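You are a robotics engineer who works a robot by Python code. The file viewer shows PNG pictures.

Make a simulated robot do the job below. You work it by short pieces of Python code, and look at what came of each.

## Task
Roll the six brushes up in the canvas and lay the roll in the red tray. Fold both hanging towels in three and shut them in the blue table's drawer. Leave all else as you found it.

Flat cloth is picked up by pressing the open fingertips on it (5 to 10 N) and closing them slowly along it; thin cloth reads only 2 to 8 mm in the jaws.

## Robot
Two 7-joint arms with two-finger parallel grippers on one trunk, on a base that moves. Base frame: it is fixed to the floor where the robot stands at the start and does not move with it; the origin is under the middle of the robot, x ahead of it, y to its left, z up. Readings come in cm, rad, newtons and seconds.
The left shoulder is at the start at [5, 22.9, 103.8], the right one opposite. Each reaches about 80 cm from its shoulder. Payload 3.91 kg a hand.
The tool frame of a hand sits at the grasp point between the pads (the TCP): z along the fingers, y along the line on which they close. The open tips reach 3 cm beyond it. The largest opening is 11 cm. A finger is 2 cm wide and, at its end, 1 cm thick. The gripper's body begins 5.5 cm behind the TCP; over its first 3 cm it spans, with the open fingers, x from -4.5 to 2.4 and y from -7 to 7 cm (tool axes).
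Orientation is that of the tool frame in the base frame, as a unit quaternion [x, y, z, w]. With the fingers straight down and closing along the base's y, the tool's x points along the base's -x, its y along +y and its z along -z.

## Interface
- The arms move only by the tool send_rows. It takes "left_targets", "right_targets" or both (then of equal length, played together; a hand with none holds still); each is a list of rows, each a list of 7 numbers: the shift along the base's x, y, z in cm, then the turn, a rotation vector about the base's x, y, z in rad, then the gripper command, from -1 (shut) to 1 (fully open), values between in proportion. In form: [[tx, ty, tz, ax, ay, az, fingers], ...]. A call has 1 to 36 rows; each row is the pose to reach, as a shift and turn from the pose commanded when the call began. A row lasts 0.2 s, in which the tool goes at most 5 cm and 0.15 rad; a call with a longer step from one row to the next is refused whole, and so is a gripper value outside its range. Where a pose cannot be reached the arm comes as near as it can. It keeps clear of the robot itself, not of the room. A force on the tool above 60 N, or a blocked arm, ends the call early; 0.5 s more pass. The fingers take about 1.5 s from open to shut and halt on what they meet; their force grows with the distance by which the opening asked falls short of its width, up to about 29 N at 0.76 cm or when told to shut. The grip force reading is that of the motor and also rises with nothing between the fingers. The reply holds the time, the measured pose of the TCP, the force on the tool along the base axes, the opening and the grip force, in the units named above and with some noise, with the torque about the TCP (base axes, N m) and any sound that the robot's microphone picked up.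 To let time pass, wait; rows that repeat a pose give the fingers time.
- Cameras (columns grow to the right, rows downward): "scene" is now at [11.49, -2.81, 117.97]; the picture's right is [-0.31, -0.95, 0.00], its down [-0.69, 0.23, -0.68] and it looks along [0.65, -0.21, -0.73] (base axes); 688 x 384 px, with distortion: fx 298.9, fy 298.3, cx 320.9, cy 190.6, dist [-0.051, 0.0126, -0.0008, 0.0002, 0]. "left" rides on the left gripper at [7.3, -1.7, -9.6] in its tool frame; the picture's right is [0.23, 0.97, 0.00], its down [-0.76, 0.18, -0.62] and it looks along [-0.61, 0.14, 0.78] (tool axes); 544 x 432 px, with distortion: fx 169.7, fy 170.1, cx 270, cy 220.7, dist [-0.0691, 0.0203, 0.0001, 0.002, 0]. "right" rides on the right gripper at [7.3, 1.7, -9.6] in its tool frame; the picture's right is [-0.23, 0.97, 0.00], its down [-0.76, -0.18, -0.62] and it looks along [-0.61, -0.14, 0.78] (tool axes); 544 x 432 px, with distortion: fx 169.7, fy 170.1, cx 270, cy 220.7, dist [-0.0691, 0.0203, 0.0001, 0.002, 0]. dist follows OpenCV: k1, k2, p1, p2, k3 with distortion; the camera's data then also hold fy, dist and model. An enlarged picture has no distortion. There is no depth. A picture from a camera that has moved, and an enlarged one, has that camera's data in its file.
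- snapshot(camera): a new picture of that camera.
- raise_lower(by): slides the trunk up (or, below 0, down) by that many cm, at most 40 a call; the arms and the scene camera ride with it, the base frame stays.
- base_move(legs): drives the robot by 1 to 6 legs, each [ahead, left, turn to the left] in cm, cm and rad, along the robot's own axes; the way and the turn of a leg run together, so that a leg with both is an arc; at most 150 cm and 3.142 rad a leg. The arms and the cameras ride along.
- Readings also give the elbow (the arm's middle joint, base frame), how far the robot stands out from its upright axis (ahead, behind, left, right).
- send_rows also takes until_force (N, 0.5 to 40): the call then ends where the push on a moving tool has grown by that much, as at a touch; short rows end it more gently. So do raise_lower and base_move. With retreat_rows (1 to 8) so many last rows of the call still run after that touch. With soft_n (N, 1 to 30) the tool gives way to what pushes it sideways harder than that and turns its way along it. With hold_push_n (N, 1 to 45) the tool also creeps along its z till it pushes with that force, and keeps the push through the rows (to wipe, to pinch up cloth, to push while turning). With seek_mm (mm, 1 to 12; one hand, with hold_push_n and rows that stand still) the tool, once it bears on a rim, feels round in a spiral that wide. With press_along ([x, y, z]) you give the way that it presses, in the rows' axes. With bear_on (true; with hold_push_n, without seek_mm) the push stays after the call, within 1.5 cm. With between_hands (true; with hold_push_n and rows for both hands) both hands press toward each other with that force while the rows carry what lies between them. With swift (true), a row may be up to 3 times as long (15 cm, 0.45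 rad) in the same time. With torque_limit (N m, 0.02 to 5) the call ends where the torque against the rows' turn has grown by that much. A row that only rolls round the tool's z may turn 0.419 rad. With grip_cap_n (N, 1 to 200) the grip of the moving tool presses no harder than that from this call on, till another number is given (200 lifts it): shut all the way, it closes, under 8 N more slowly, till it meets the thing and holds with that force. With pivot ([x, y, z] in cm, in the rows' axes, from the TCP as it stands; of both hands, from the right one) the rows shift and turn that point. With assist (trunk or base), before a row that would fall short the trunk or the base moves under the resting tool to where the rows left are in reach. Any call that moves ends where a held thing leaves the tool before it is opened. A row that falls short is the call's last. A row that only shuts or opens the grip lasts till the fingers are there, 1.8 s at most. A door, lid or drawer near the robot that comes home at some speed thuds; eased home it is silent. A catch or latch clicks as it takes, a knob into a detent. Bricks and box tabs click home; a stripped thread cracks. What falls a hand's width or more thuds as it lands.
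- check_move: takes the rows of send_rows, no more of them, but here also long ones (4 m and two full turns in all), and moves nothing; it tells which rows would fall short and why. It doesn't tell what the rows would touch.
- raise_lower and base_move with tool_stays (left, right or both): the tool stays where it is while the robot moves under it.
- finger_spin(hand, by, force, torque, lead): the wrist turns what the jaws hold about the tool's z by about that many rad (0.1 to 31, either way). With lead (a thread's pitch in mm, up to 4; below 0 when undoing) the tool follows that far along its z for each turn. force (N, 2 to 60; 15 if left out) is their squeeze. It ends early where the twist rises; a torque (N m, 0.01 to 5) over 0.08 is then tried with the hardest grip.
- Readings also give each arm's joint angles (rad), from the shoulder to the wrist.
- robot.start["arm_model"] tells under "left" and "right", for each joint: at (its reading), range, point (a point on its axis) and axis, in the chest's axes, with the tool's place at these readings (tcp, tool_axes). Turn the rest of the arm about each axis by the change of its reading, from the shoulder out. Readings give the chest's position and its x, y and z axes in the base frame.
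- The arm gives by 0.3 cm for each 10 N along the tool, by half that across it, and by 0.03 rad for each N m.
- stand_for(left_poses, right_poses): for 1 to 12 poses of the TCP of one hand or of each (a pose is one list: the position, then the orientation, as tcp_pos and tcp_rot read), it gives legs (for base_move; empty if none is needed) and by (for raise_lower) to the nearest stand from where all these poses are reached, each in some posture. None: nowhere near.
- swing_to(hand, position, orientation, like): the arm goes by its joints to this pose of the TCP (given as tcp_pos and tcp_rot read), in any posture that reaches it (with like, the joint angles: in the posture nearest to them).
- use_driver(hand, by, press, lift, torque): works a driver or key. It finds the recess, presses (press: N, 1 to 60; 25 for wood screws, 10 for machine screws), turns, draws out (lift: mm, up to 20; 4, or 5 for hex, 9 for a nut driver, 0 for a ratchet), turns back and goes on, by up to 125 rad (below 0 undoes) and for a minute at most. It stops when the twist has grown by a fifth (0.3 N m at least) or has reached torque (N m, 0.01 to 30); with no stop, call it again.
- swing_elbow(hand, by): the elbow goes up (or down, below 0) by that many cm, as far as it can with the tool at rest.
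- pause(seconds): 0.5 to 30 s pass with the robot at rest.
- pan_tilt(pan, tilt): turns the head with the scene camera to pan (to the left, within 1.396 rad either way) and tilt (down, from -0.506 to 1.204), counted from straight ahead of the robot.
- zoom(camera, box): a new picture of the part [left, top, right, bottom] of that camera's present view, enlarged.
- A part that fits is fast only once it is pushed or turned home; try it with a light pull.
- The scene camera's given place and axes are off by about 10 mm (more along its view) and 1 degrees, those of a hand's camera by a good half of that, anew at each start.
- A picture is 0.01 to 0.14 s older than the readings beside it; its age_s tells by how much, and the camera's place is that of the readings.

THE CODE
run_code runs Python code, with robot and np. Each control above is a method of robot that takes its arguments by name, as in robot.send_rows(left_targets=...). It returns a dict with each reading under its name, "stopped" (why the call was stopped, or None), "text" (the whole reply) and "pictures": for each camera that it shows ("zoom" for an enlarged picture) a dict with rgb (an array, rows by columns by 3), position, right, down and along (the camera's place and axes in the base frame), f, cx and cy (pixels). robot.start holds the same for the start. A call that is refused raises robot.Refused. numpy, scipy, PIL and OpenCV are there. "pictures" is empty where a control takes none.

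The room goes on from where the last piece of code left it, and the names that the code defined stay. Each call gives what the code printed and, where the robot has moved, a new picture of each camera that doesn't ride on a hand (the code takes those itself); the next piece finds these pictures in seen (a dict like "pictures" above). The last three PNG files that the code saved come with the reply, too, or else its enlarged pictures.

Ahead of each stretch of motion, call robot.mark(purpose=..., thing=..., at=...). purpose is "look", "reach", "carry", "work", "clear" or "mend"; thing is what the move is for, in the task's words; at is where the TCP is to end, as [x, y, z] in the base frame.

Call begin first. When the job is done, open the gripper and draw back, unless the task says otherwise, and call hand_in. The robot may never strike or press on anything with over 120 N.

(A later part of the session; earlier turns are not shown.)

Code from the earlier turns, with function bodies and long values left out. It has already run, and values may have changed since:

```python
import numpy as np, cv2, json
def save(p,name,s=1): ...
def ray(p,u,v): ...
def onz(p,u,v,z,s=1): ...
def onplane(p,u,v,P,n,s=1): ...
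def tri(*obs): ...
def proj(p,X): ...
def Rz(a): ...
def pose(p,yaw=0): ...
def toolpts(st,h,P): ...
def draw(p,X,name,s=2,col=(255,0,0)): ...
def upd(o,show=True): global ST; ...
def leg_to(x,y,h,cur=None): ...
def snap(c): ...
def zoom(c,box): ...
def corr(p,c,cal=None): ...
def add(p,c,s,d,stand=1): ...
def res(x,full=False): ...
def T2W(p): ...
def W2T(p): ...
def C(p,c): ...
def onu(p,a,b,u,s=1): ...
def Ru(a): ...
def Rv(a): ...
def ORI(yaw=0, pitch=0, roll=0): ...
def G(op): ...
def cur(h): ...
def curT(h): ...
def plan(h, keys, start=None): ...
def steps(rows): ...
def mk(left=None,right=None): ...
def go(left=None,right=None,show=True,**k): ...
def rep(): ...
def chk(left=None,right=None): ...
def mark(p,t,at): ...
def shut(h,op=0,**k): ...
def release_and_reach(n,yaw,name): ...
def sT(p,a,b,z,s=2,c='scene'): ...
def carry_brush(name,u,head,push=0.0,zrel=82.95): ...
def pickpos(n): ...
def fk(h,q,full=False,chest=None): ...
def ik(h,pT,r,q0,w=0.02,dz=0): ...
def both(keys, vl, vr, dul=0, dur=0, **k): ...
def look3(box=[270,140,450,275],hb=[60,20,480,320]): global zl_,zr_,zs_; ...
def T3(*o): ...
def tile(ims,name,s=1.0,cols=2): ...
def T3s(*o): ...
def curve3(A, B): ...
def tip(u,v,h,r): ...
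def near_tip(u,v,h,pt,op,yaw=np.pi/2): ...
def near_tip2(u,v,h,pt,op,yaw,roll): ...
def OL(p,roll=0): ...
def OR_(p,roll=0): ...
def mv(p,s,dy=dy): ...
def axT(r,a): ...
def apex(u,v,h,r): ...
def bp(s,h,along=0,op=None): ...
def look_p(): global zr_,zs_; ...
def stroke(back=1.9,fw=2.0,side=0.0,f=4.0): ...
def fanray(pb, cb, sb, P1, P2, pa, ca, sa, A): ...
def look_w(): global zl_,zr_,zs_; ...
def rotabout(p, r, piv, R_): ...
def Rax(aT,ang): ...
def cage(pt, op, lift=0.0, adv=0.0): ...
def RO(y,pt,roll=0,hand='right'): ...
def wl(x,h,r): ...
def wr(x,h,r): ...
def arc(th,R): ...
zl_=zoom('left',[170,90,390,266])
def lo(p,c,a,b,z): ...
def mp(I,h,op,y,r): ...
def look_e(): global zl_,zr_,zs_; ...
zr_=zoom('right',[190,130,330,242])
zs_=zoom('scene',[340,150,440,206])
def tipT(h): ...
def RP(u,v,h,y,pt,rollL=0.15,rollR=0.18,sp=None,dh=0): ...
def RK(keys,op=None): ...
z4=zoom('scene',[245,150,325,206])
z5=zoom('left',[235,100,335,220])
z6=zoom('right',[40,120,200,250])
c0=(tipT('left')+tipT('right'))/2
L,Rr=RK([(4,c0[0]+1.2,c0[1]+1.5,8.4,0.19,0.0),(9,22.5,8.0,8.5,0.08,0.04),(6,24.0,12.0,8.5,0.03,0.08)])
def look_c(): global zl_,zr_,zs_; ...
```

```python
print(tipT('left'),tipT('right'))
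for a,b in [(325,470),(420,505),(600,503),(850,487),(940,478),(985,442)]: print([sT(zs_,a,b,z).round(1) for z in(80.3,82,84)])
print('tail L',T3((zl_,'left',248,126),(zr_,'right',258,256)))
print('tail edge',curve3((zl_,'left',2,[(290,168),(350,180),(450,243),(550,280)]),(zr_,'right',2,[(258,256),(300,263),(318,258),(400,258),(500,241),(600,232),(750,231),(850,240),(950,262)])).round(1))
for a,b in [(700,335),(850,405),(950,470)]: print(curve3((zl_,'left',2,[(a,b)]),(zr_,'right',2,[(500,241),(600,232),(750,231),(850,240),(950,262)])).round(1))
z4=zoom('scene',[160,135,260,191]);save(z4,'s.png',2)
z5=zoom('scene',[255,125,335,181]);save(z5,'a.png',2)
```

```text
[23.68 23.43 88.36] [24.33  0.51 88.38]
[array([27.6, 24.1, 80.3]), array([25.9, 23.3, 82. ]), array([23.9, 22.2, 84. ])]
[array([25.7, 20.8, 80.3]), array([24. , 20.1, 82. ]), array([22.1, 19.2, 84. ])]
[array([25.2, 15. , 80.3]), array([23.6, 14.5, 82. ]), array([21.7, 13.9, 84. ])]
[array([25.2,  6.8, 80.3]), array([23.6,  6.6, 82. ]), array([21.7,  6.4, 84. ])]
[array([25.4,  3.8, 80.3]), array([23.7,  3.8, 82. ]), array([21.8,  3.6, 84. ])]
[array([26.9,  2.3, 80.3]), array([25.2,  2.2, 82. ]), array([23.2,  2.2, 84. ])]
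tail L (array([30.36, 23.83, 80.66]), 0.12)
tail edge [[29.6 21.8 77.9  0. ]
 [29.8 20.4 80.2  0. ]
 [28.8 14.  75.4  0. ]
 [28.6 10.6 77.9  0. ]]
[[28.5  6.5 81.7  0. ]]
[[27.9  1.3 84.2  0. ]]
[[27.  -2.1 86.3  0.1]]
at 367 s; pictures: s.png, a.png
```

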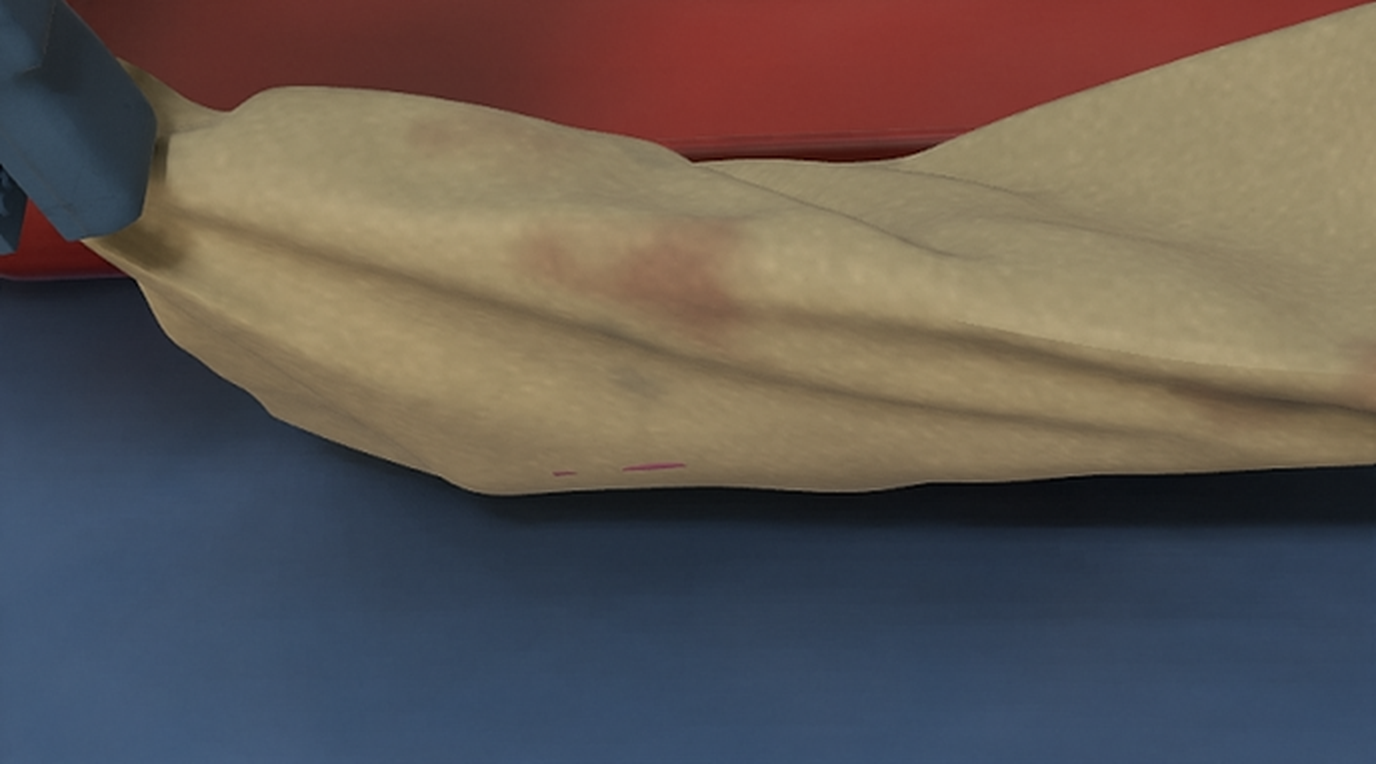

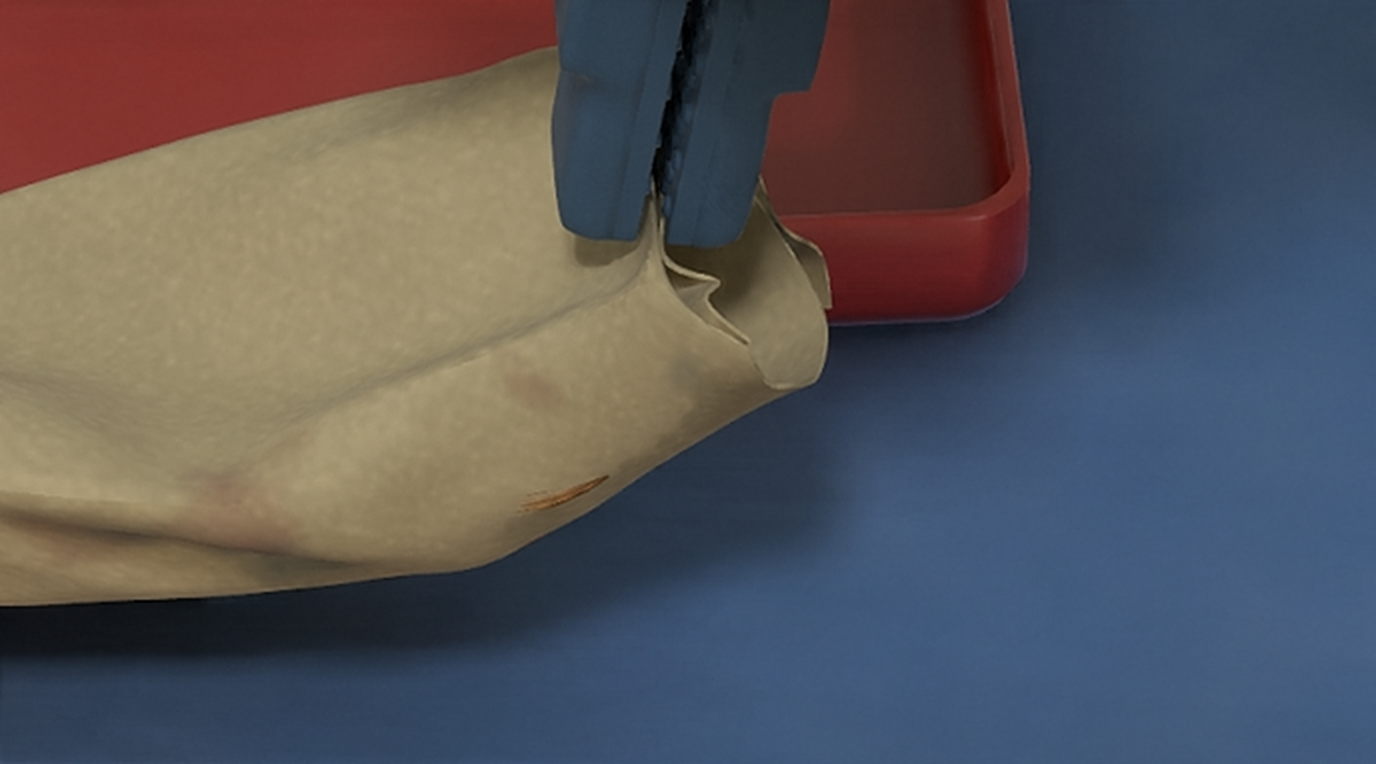

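```python
L,Rr=RK([(5,24.0,12.0,9.6,0.03,0.08,0.15,0.18,None,0.4)])
go(L,Rr)
z4b=zoom('scene',[160,135,260,191]);save(z4b,'s.png',2)
zl_=zoom('left',[200,70,500,310]);save(zl_,'l.png',2)
zr_=zoom('right',[40,70,340,310]);save(zr_,'r.png',2)
```

```text
t 371.0 stopped: None chest z 111.68
  left T [23.43 23.89 92.88] F [ 0.57 -0.64 -1.4 ] open 0.51 grip 28.4 q [ 1.79  0.83 -1.89  1.62 -1.38  1.25  0.81]
  right T [24.16  0.03 92.09] F [ 0.01  0.81 -0.3 ] open 0.24 grip 29.4 q [ 1.32  0.26 -1.23  1.37 -1.83  1.59  1.  ]
at 371 s; pictures: scene, s.png, l.png, r.png
```

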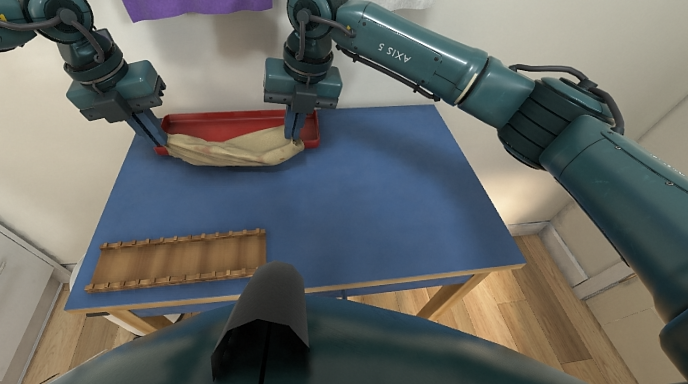

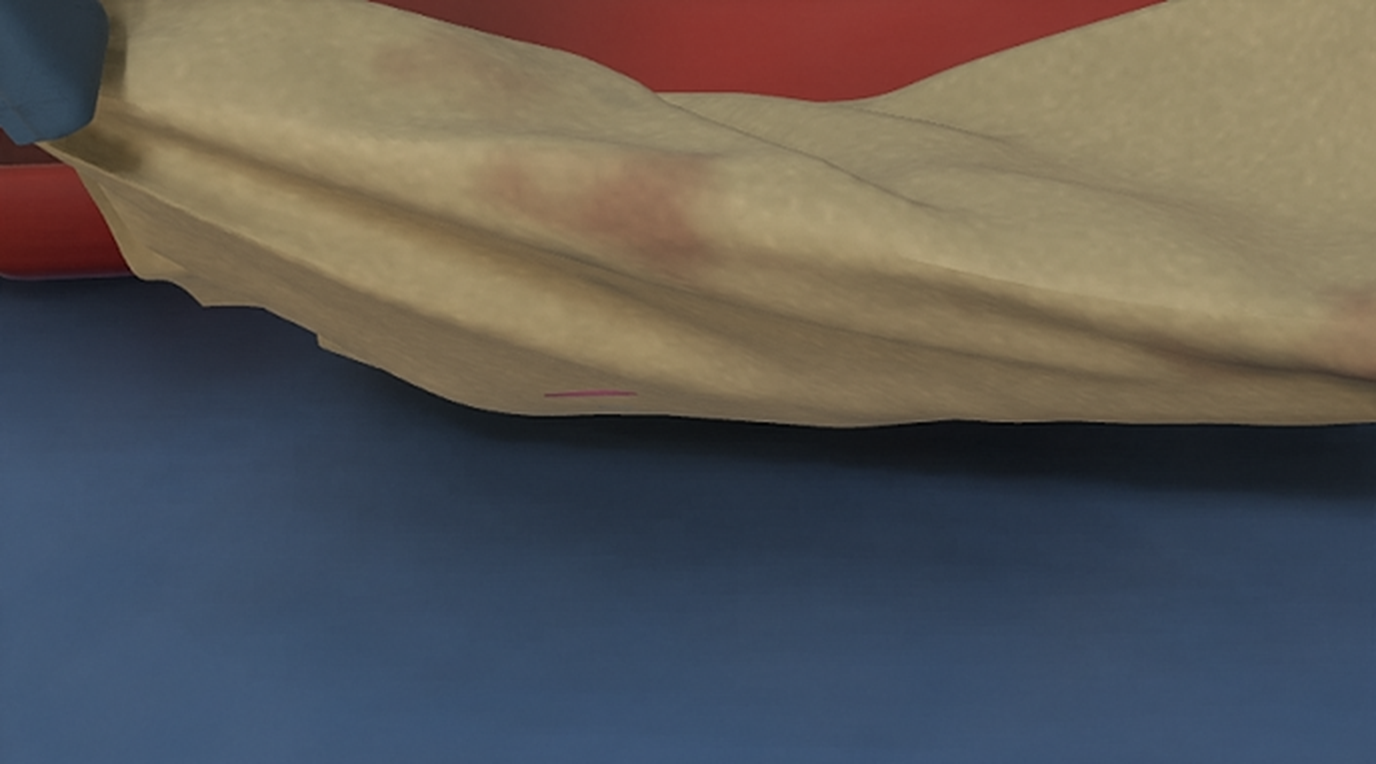

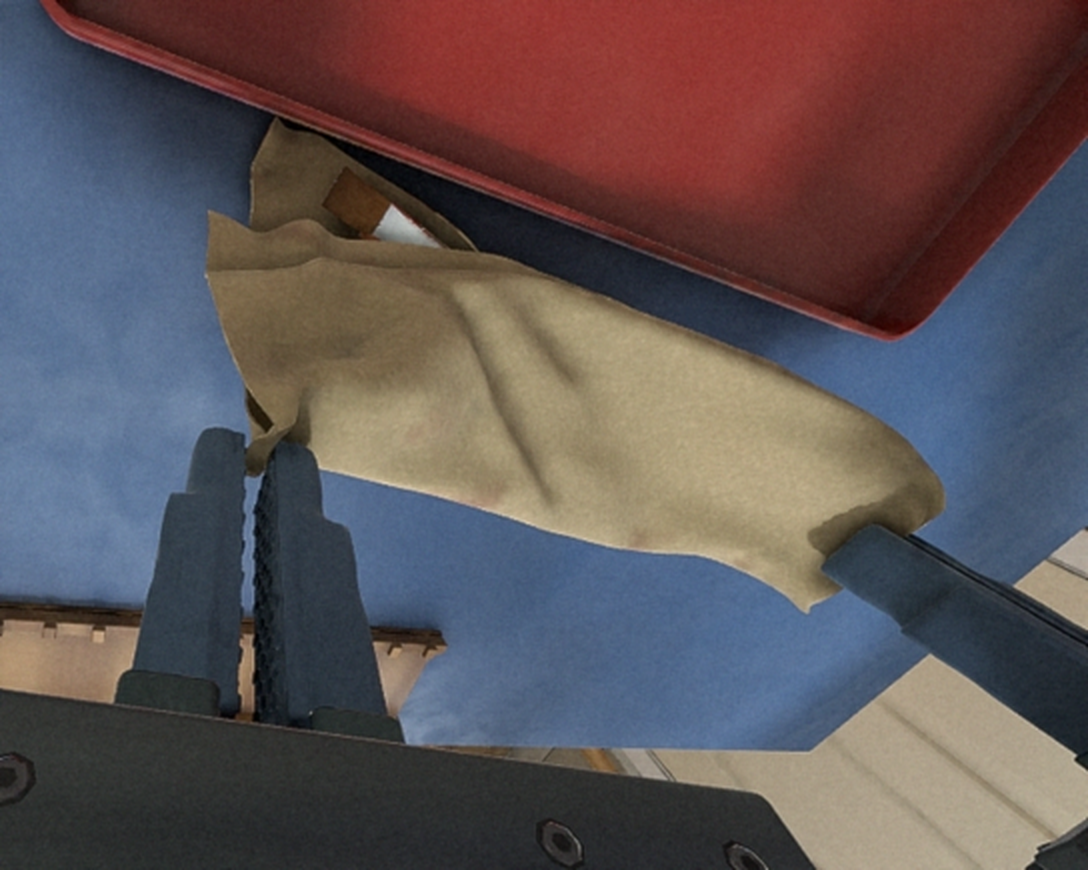

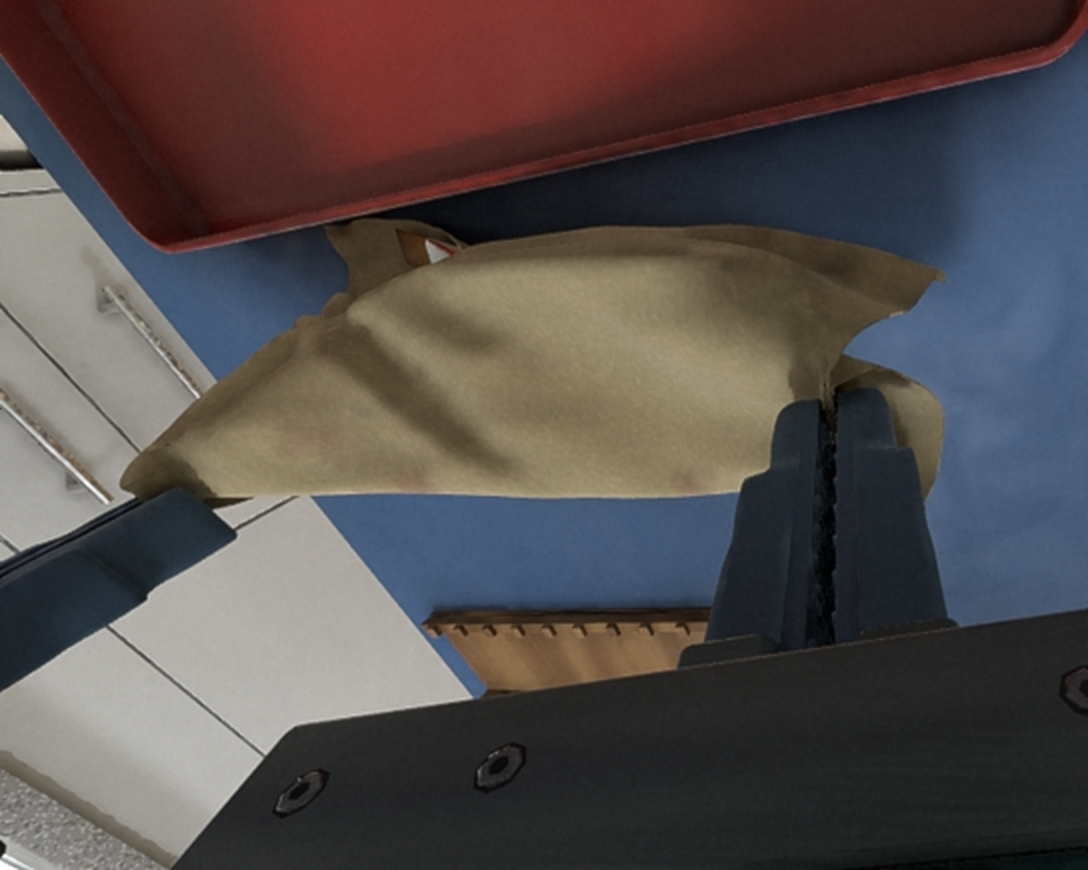

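```python
def OL(y,pt=0,roll=0.15): return Rz(y)*ORI(np.pi,pt,-roll)
def OR(y,pt=0,roll=0.18): return Rz(y)*ORI(-np.pi,pt,roll)
def TL(u,v,h,y,pt=0,roll=0.15): r=OL(y,pt,roll);return tip(u,v,h,r),r
def TR(u,v,h,y,pt=0,roll=0.18): r=OR(y,pt,roll);return tip(u,v,h,r),r
mark('mend','roll',TL(15,2,4,0.2)[0])
L=[(4,*TL(20.5,22.9,8.3,0.1,0.05),None),(5,*TL(16.8,22.0,4.5,0.2),None),(4,*TL(16.3,19.5,4.3,0.2),None),(10,*TL(15.3,4.0,4.3,0.2),None),(3,*TL(15.2,2.3,4.3,0.2),None)]
Rr=[(4,*TR(24.2,0.6,6.5,0.06,0.05),None),(5,*TR(24.0,0.6,2.6,0.1),None),(4,*TR(23.5,-1.9,2.2,0.1),None),(10,*TR(22.5,-17.4,2.2,0.1),None),(3,*TR(22.4,-19.1,2.0,0.1),None)]
chk(L,Rr);go(L,Rr)
def look_c():
    global zl_,zr_,zs_
    zl_=zoom('left',[180,0,544,290]);save(zl_,'l.png',2)
    zr_=zoom('right',[20,50,340,306]);save(zr_,'r.png',2)
    zs_=zoom('scene',[230,120,470,254]);save(zs_,'s.png',2)
look_c()
```

```text
left_targets 26 (np.float64(1.92), np.float64(0.021))
right_targets 26 (np.float64(1.92), np.float64(0.014))
every row is in reach
t 376.9 stopped: None chest z 111.77
  left T [15.04  2.74 87.2 ] F [ 0.63 -0.23 -0.8 ] open 0.51 grip 29.0 q [ 1.69  0.35 -1.89  1.73 -1.51  1.13  1.57]
  right T [ 22.48 -19.71  84.86] F [0.16 0.42 0.2 ] open 0.24 grip 28.9 q [ 1.16  0.73 -1.21  1.49 -1.73  1.53  0.57]
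at 377 s; pictures: scene, l.png, r.png, s.png
```

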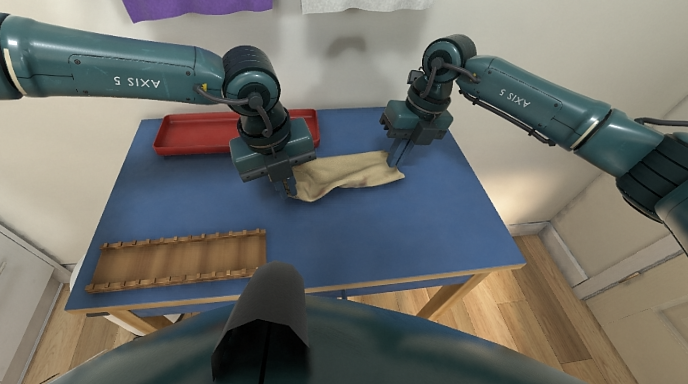

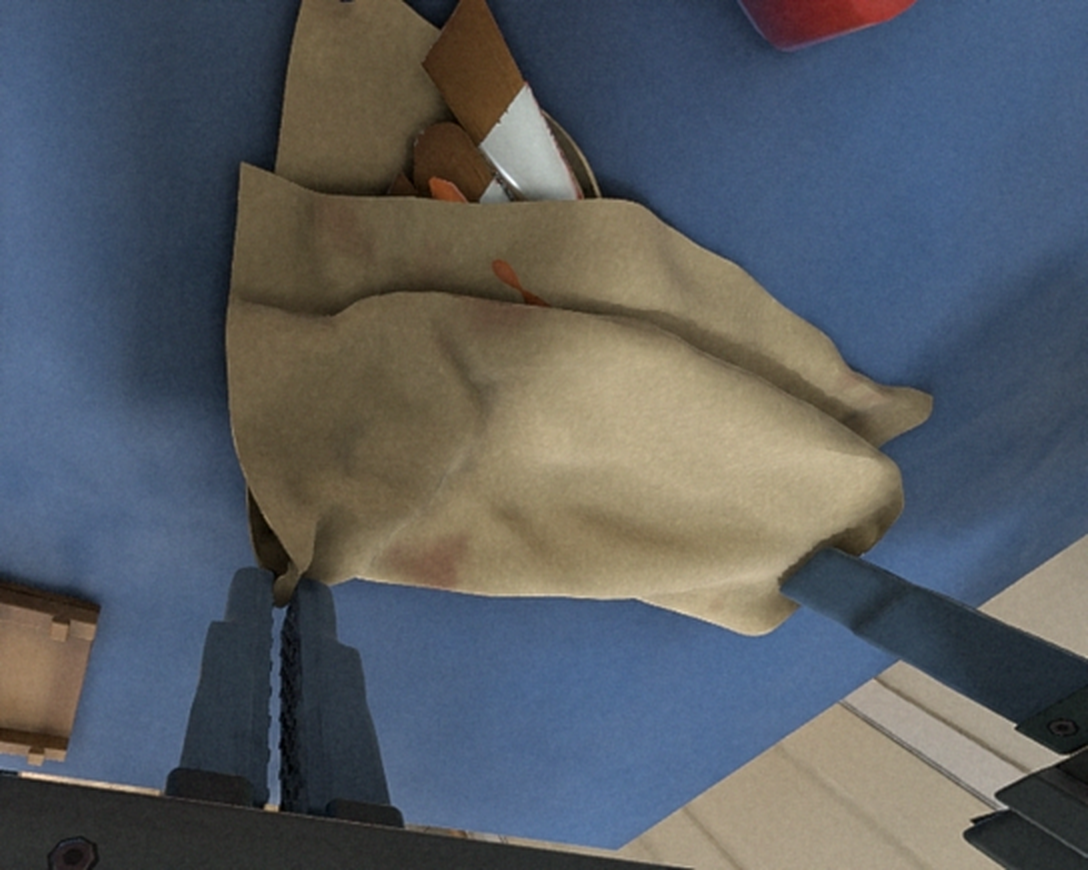

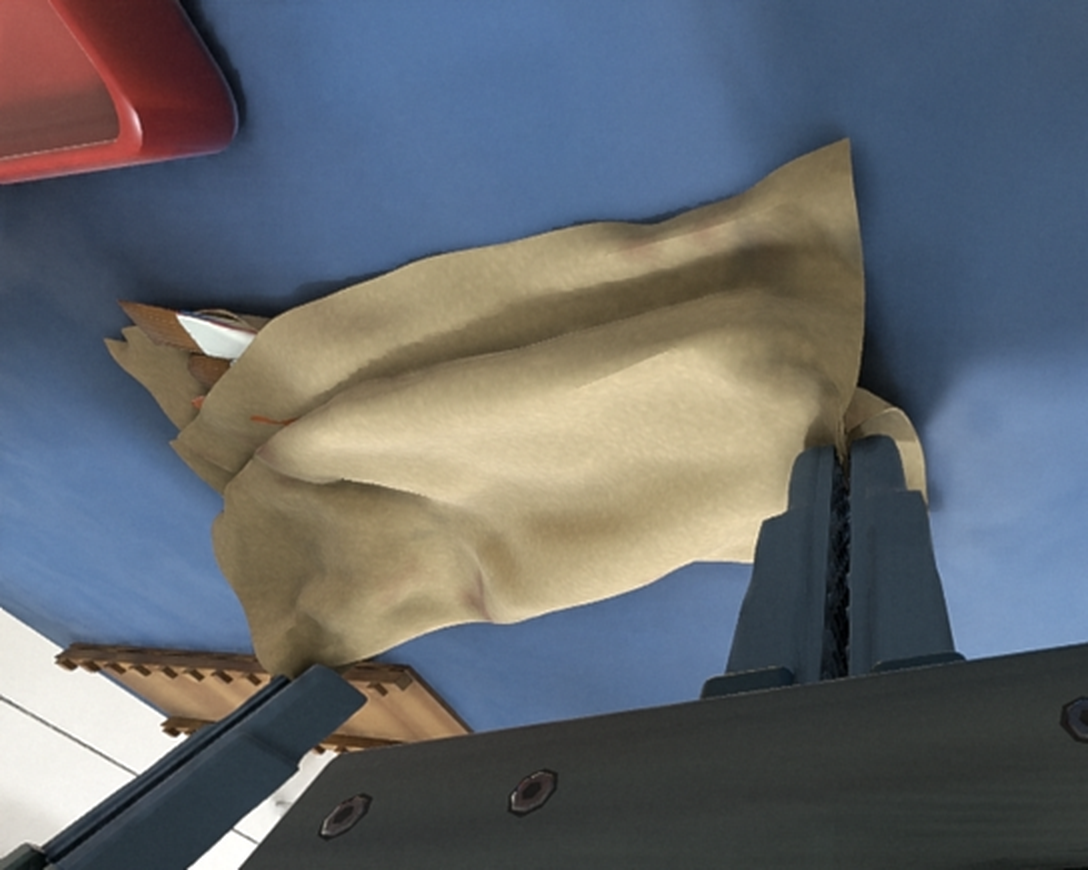

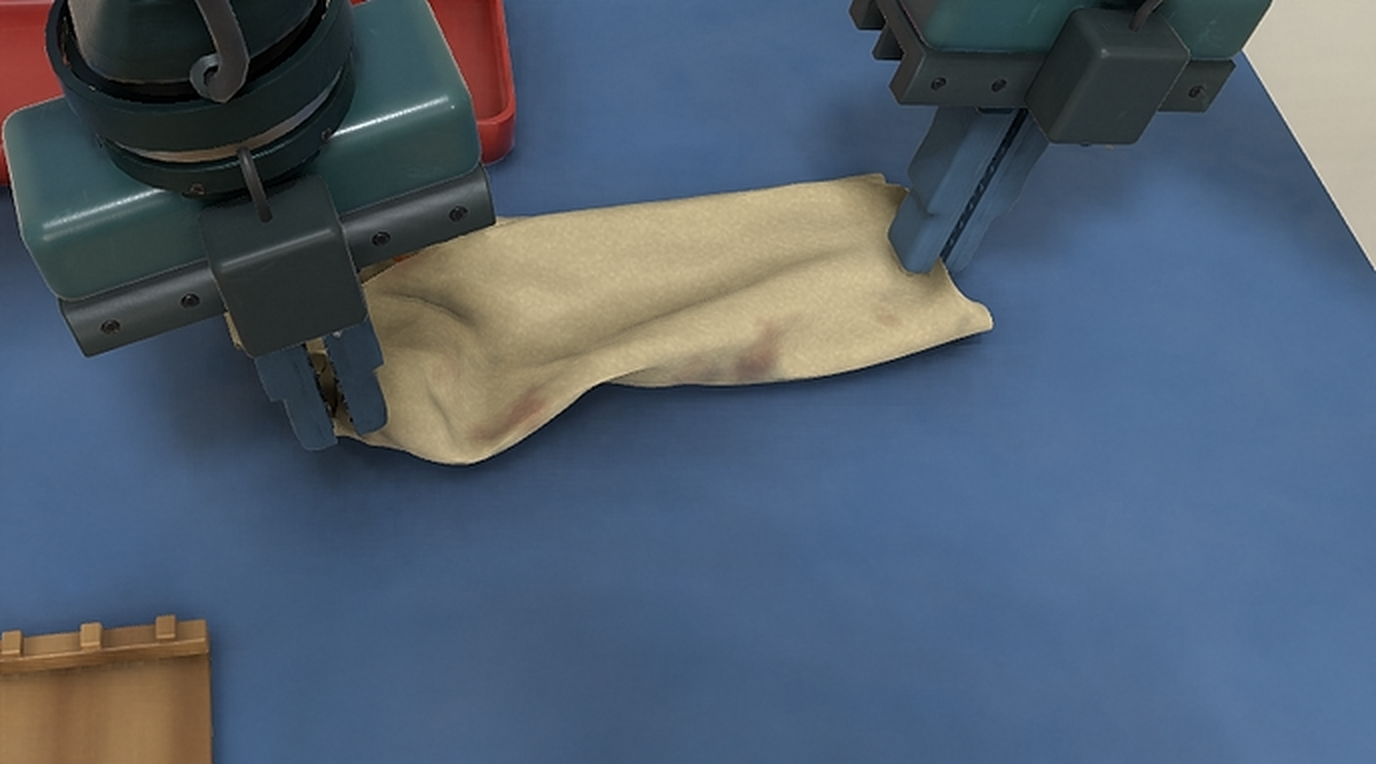

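```python
print('B corner',T3((zl_,'left',241,162),(zr_,'right',171,443)))
print('teal corner',T3((zl_,'left',422,65),(zr_,'right',190,350)))
print('orange tip',T3((zl_,'left',432,180),(zr_,'right',193,403)))
for n,(a,b,z) in dict(Bedge1=(330,195,81),Bedge2=(480,203,81.3),Bedge3=(630,200,81),Bside=(229,300,81.5),base_side=(277,165,79.8),base_side2=(302,0,79.9),Aedge=(405,0,80),Aedge2=(560,125,80.3),teal_j=(505,115,80.6),teal2=(545,195,80.6),grey=(440,135,80.2)).items():
    print(n,sT(zl_,a,b,z,c='left').round(1))
print([sT(zr_,a,b,79.9,c='right').round(1) for a,b in[(104,340),(125,328),(850,138)]],sT(zr_,118,301,80.6,c='right').round(1))
```

```text
B corner (array([23.28,  6.08, 79.78]), 0.14)
teal corner (array([26.29,  2.83, 79.15]), 0.41)
orange tip (array([24.84,  1.96, 80.53]), 0.12)
Bedge1 [23.6  4.2 81. ]
Bedge2 [25.   1.  81.3]
Bedge3 [26.7 -2.6 81. ]
Bside [21.   5.6 81.5]
base_side [23.7  5.3 79.8]
base_side2 [26.1  5.8 79.9]
Aedge [27.   3.9 80. ]
Aedge2 [27.1 -0.3 80.3]
teal_j [26.5  1.1 80.6]
teal2 [25.9 -0.7 80.6]
grey [25.7  2.2 80.2]
[array([26.6,  4.3, 79.9]), array([26.9,  3. , 79.9]), array([ 28.7, -19.5,  79.9])] [27.6  1.1 80.6]
at 377 s; pictures: none, as the robot has not moved
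```

```python
pl=curT('left')
mark('mend','canvas flap',TL(22.3,5,0.3,0.2)[0])
go([(4,*TL(15.0,2.4,2.6,0.2),None),(3,None,None,2.4),(3,*TL(15.3,3.2,5.2,0.2),None),(6,*TL(21.8,5.3,4.2,0.2),2.8)],None)
look_c()
```

```text
t 380.9 stopped: None chest z 111.76
  left T [21.72  5.72 87.06] F [ 0.55 -0.44 -0.9 ] open 2.75 grip 0.1 q [ 1.64  0.36 -1.86  1.49 -1.44  1.17  1.31]
  right T [ 22.47 -19.67  84.84] F [0.25 0.43 0.1 ] open 0.24 grip 28.7 q [ 1.16  0.73 -1.21  1.49 -1.73  1.53  0.57]
at 381 s; pictures: scene, l.png, r.png, s.png
```

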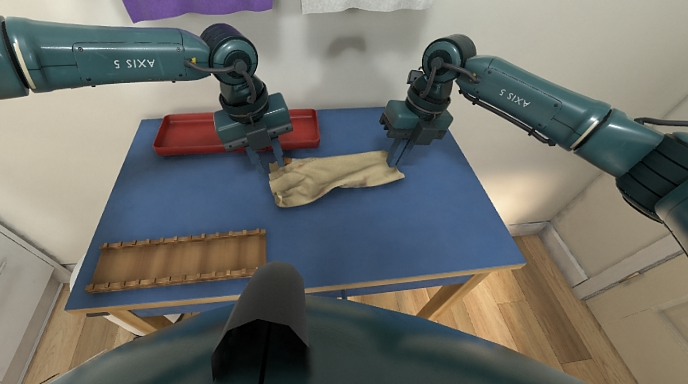

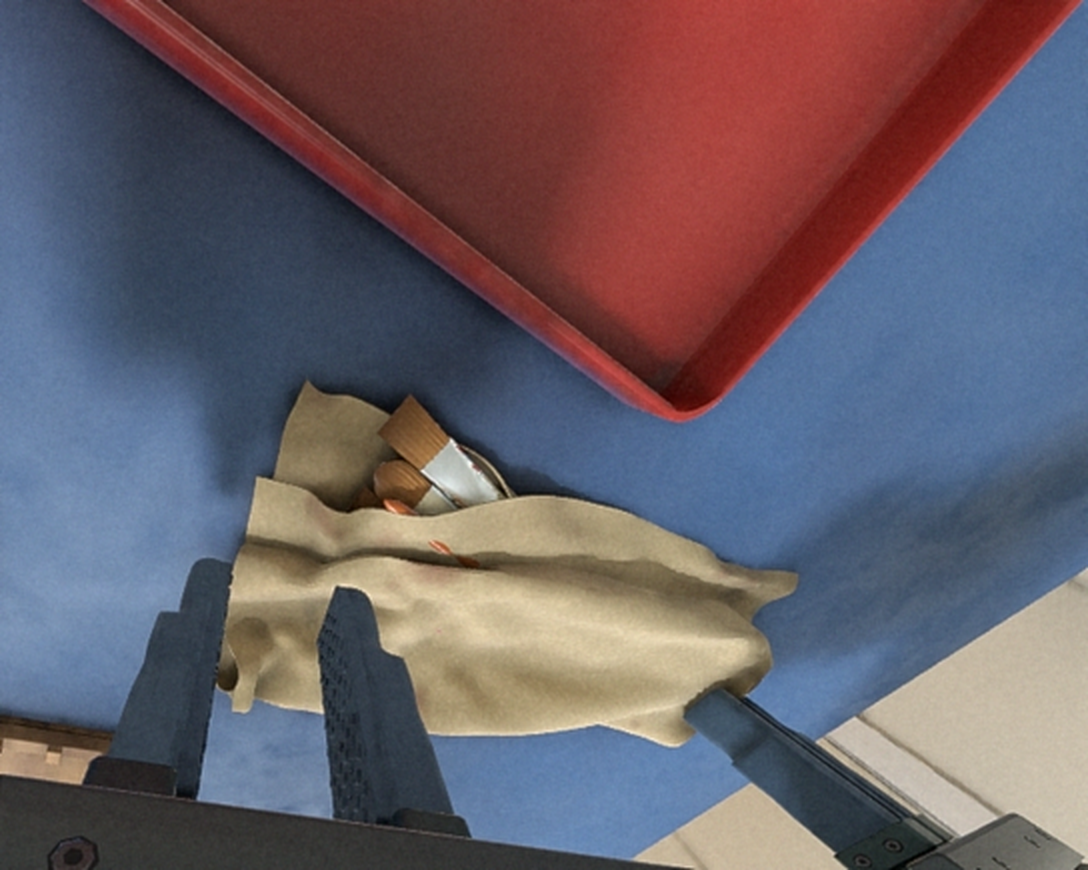

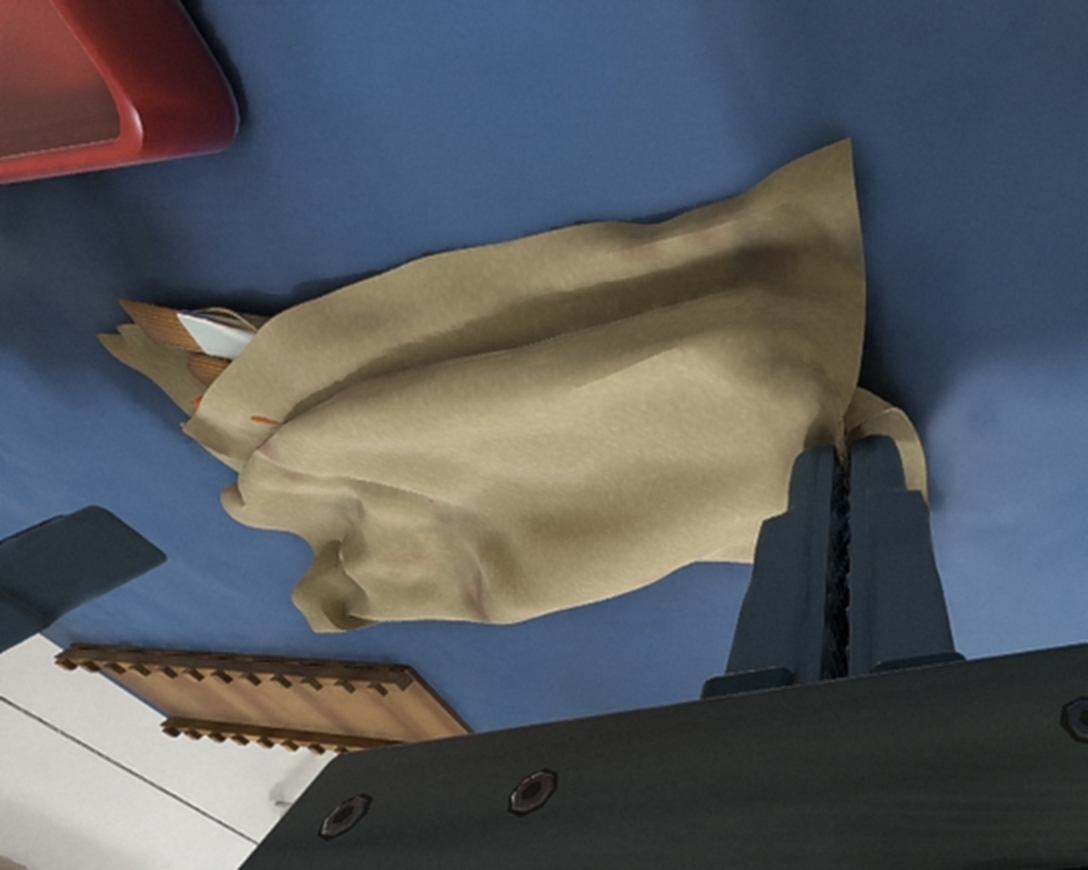

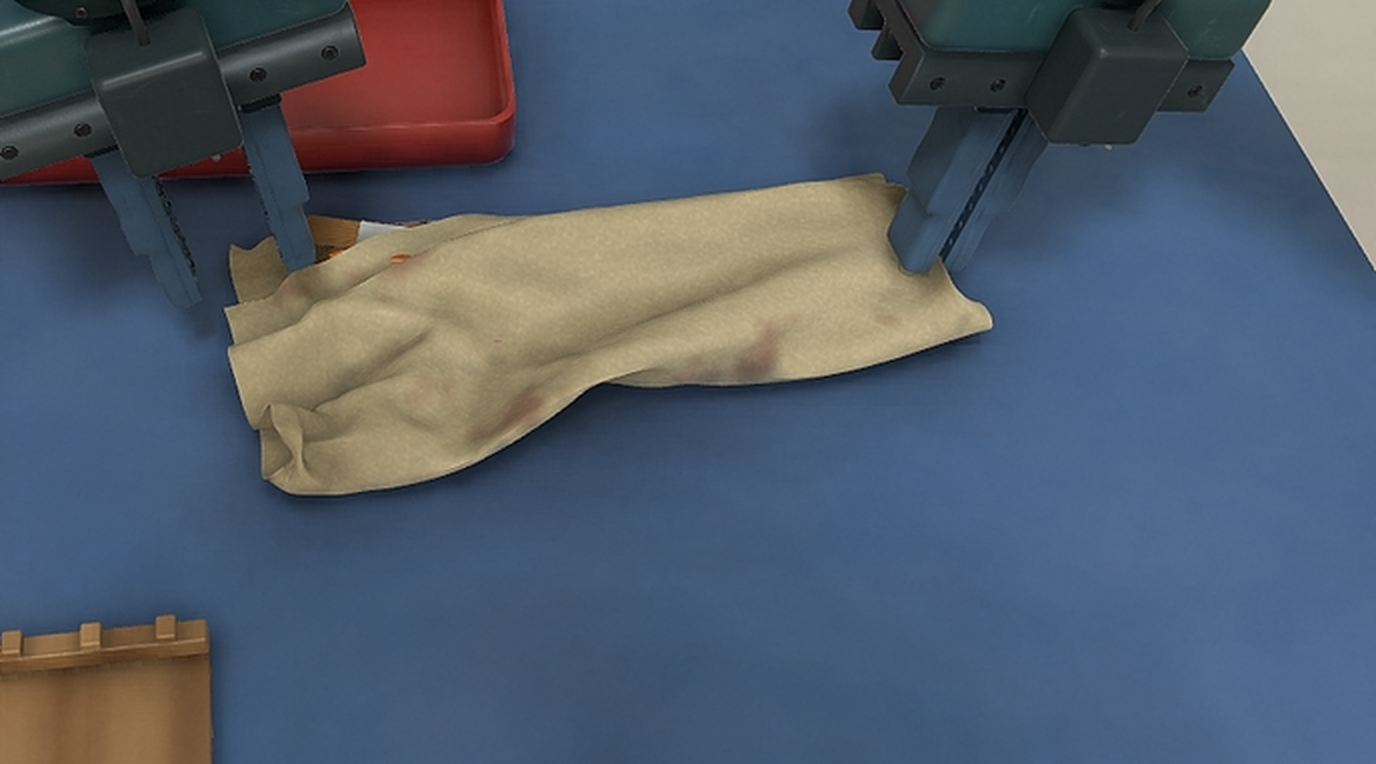

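```python
Bc=T3((zl_,'left',257,478),(zs_,'scene',225,308));print(Bc,T3((zl_,'left',257,478),(zr_,'right',184,430)))
print('ridge',T3((zl_,'left',241,548),(zs_,'scene',229,347)))
print('A corner',T3((zl_,'left',307,380),(zs_,'scene',231,244)),T3((zl_,'left',307,380),(zr_,'right',97,336)))
print('teal c',T3((zl_,'left',410,395),(zr_,'right',118,300)))
for n,(a,b,z) in dict(e1=(310,490,80.6),e2=(345,510,80.6),yel=(360,495,80.2),base=(273,478,79.8)).items(): print(n,sT(zl_,a,b,z,c='left').round(1))
z5=zoom('left',[240,115,360,215]);save(z5,'l.png',2)
```

```text
(array([23.69,  6.1 , 80.17]), 0.02) (array([23.4 ,  5.87, 79.26]), 0.03)
ridge (array([21.45,  5.87, 80.64]), 0.08)
A corner (array([26.77,  5.85, 80.25]), 0.02) (array([26.65,  5.6 , 79.32]), 0.04)
teal c (array([27.59,  2.58, 79.77]), 0.05)
e1 [24.1  4.5 80.6]
e2 [23.9  3.1 80.6]
yel [24.5  2.7 80.2]
base [23.8  5.5 79.8]
at 381 s; pictures: l.png
```

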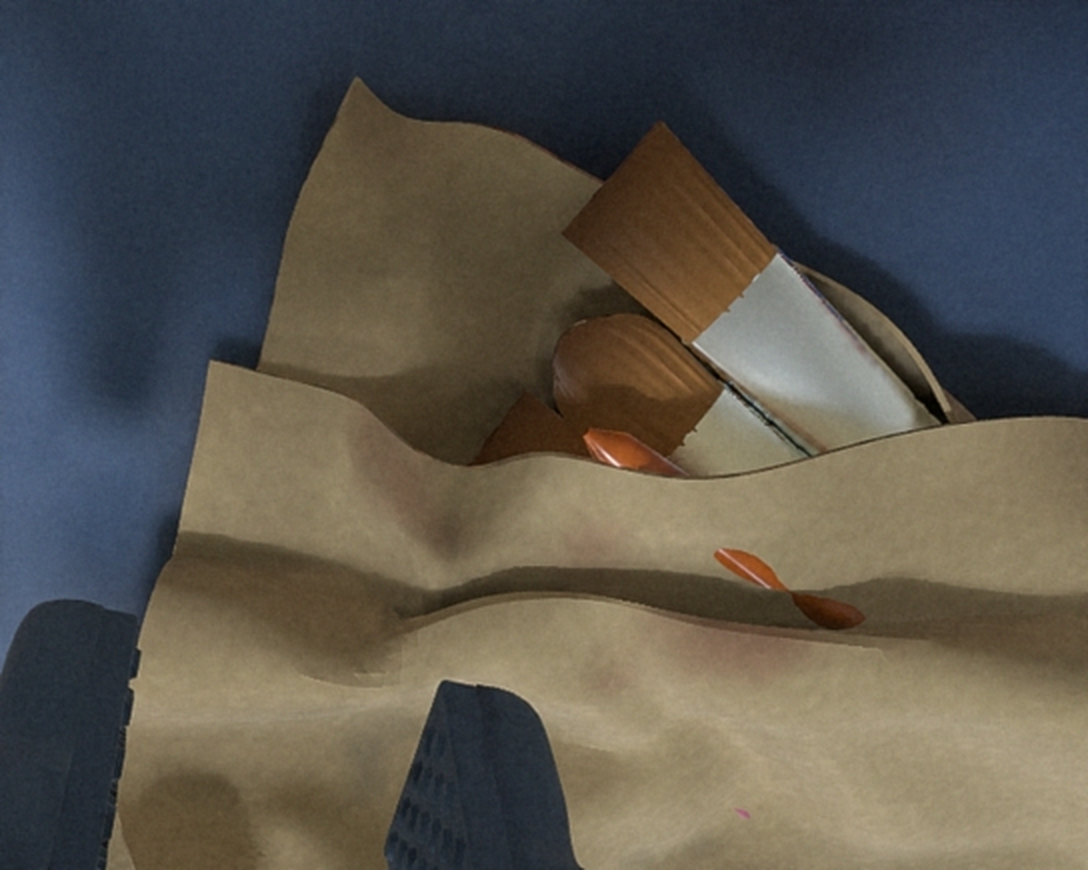

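```python
r0=OL(0.08,0,0);pg=tip(22.6,5.35,0.12,r0)
go([(3,pg+[0,0,1.8],r0,2.5),(4,pg,None,None)],None)
go([(8,pg+[0.1,-1.1,0],None,0),(2,None,None,0)],None,show=False);shut('left');rep()
pl=curT('left')
go([(6,pl+[-0.8,0,3.0],None,None)],None)
look_c()
```

```text
t 382.6 stopped: None chest z 111.76
  left T [22.61  5.37 83.1 ] F [0.5  0.05 1.3 ] open 2.44 grip 0.1 q [ 1.59  0.23 -1.92  1.32 -1.47  1.24  1.18]
  right T [ 22.47 -19.67  84.84] F [0.27 0.33 0.3 ] open 0.24 grip 29.5 q [ 1.16  0.73 -1.21  1.49 -1.73  1.53  0.57]
t 385.8 stopped: None chest z 111.76
  left T [22.66  4.22 82.97] F [0.63 0.67 1.4 ] open 0.16 grip 27.8 q [ 1.58  0.19 -1.92  1.29 -1.47  1.24  1.19]
  right T [ 22.46 -19.67  84.85] F [0.17 0.32 0.  ] open 0.24 grip 29.3 q [ 1.16  0.73 -1.21  1.49 -1.73  1.53  0.57]
t 387.5 stopped: None chest z 111.76
  left T [21.94  4.3  85.95] F [ 0.41 -0.06 -0.4 ] open 0.16 grip 28.1 q [ 1.64  0.22 -1.89  1.36 -1.45  1.28  1.22]
  right T [ 22.47 -19.67  84.84] F [0.09 0.11 0.1 ] open 0.24 grip 29.3 q [ 1.16  0.73 -1.21  1.49 -1.73  1.53  0.57]
at 387 s; pictures: scene, l.png, r.png, s.png
```

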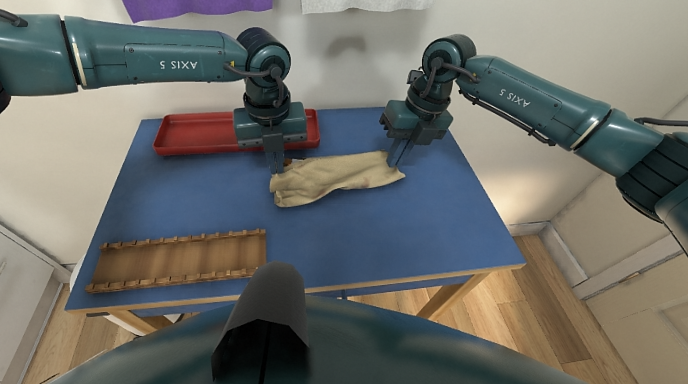

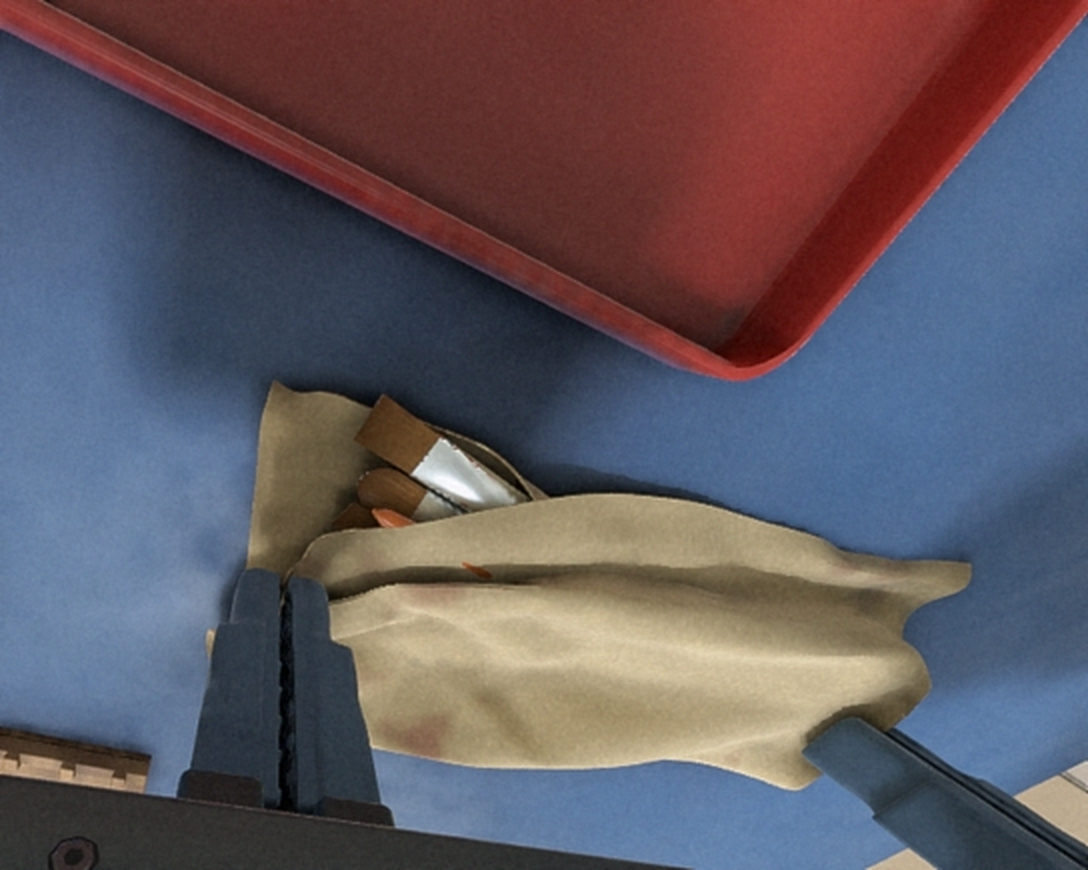

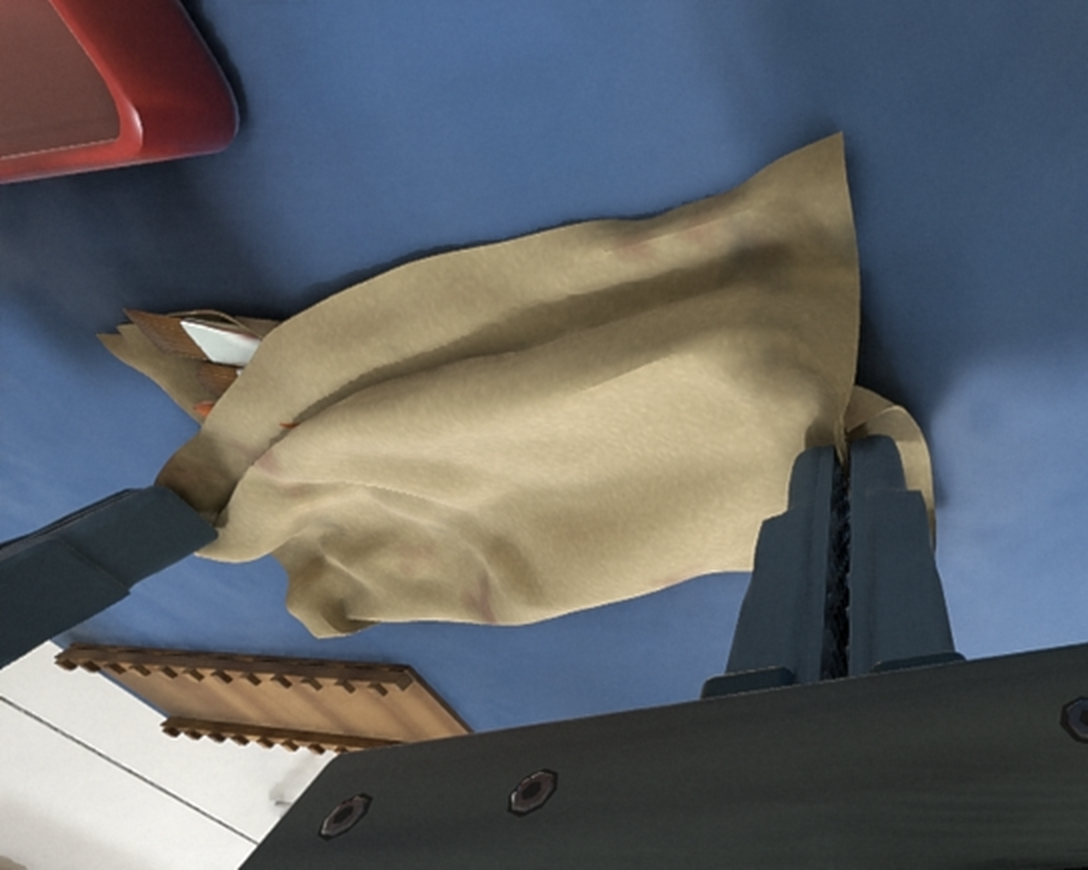

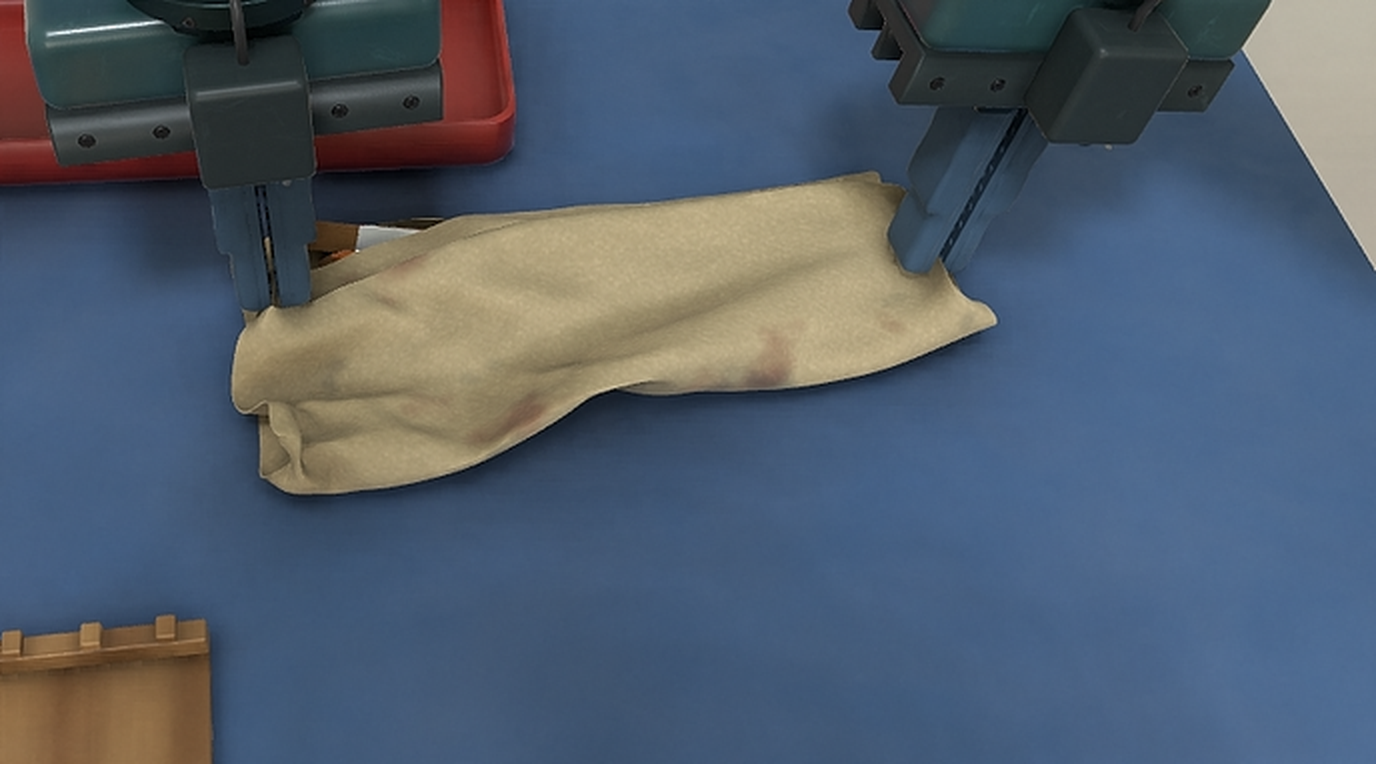

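```python
go([(5,*TL(18.5,3.6,6.8,0.15,0,0.05),None),(5,*TL(12.5,1.6,7.0,0.3,0,0.1),None),(5,*TL(8.5,0.0,3.0,0.4,0,0.1),None)],None)
look_c()
```

```text
t 390.7 stopped: None chest z 111.65
  left T [ 8.35  0.18 85.85] F [ 1.11 -0.98 -0.8 ] open 0.16 grip 28.2 q [ 1.7   0.25 -1.93  1.89 -1.6   1.13  2.05]
  right T [ 22.46 -19.64  84.85] F [-0.31  0.97  0.2 ] open 0.24 grip 29.2 q [ 1.16  0.73 -1.21  1.49 -1.72  1.53  0.58]
at 392 s; pictures: scene, l.png, r.png, s.png
```

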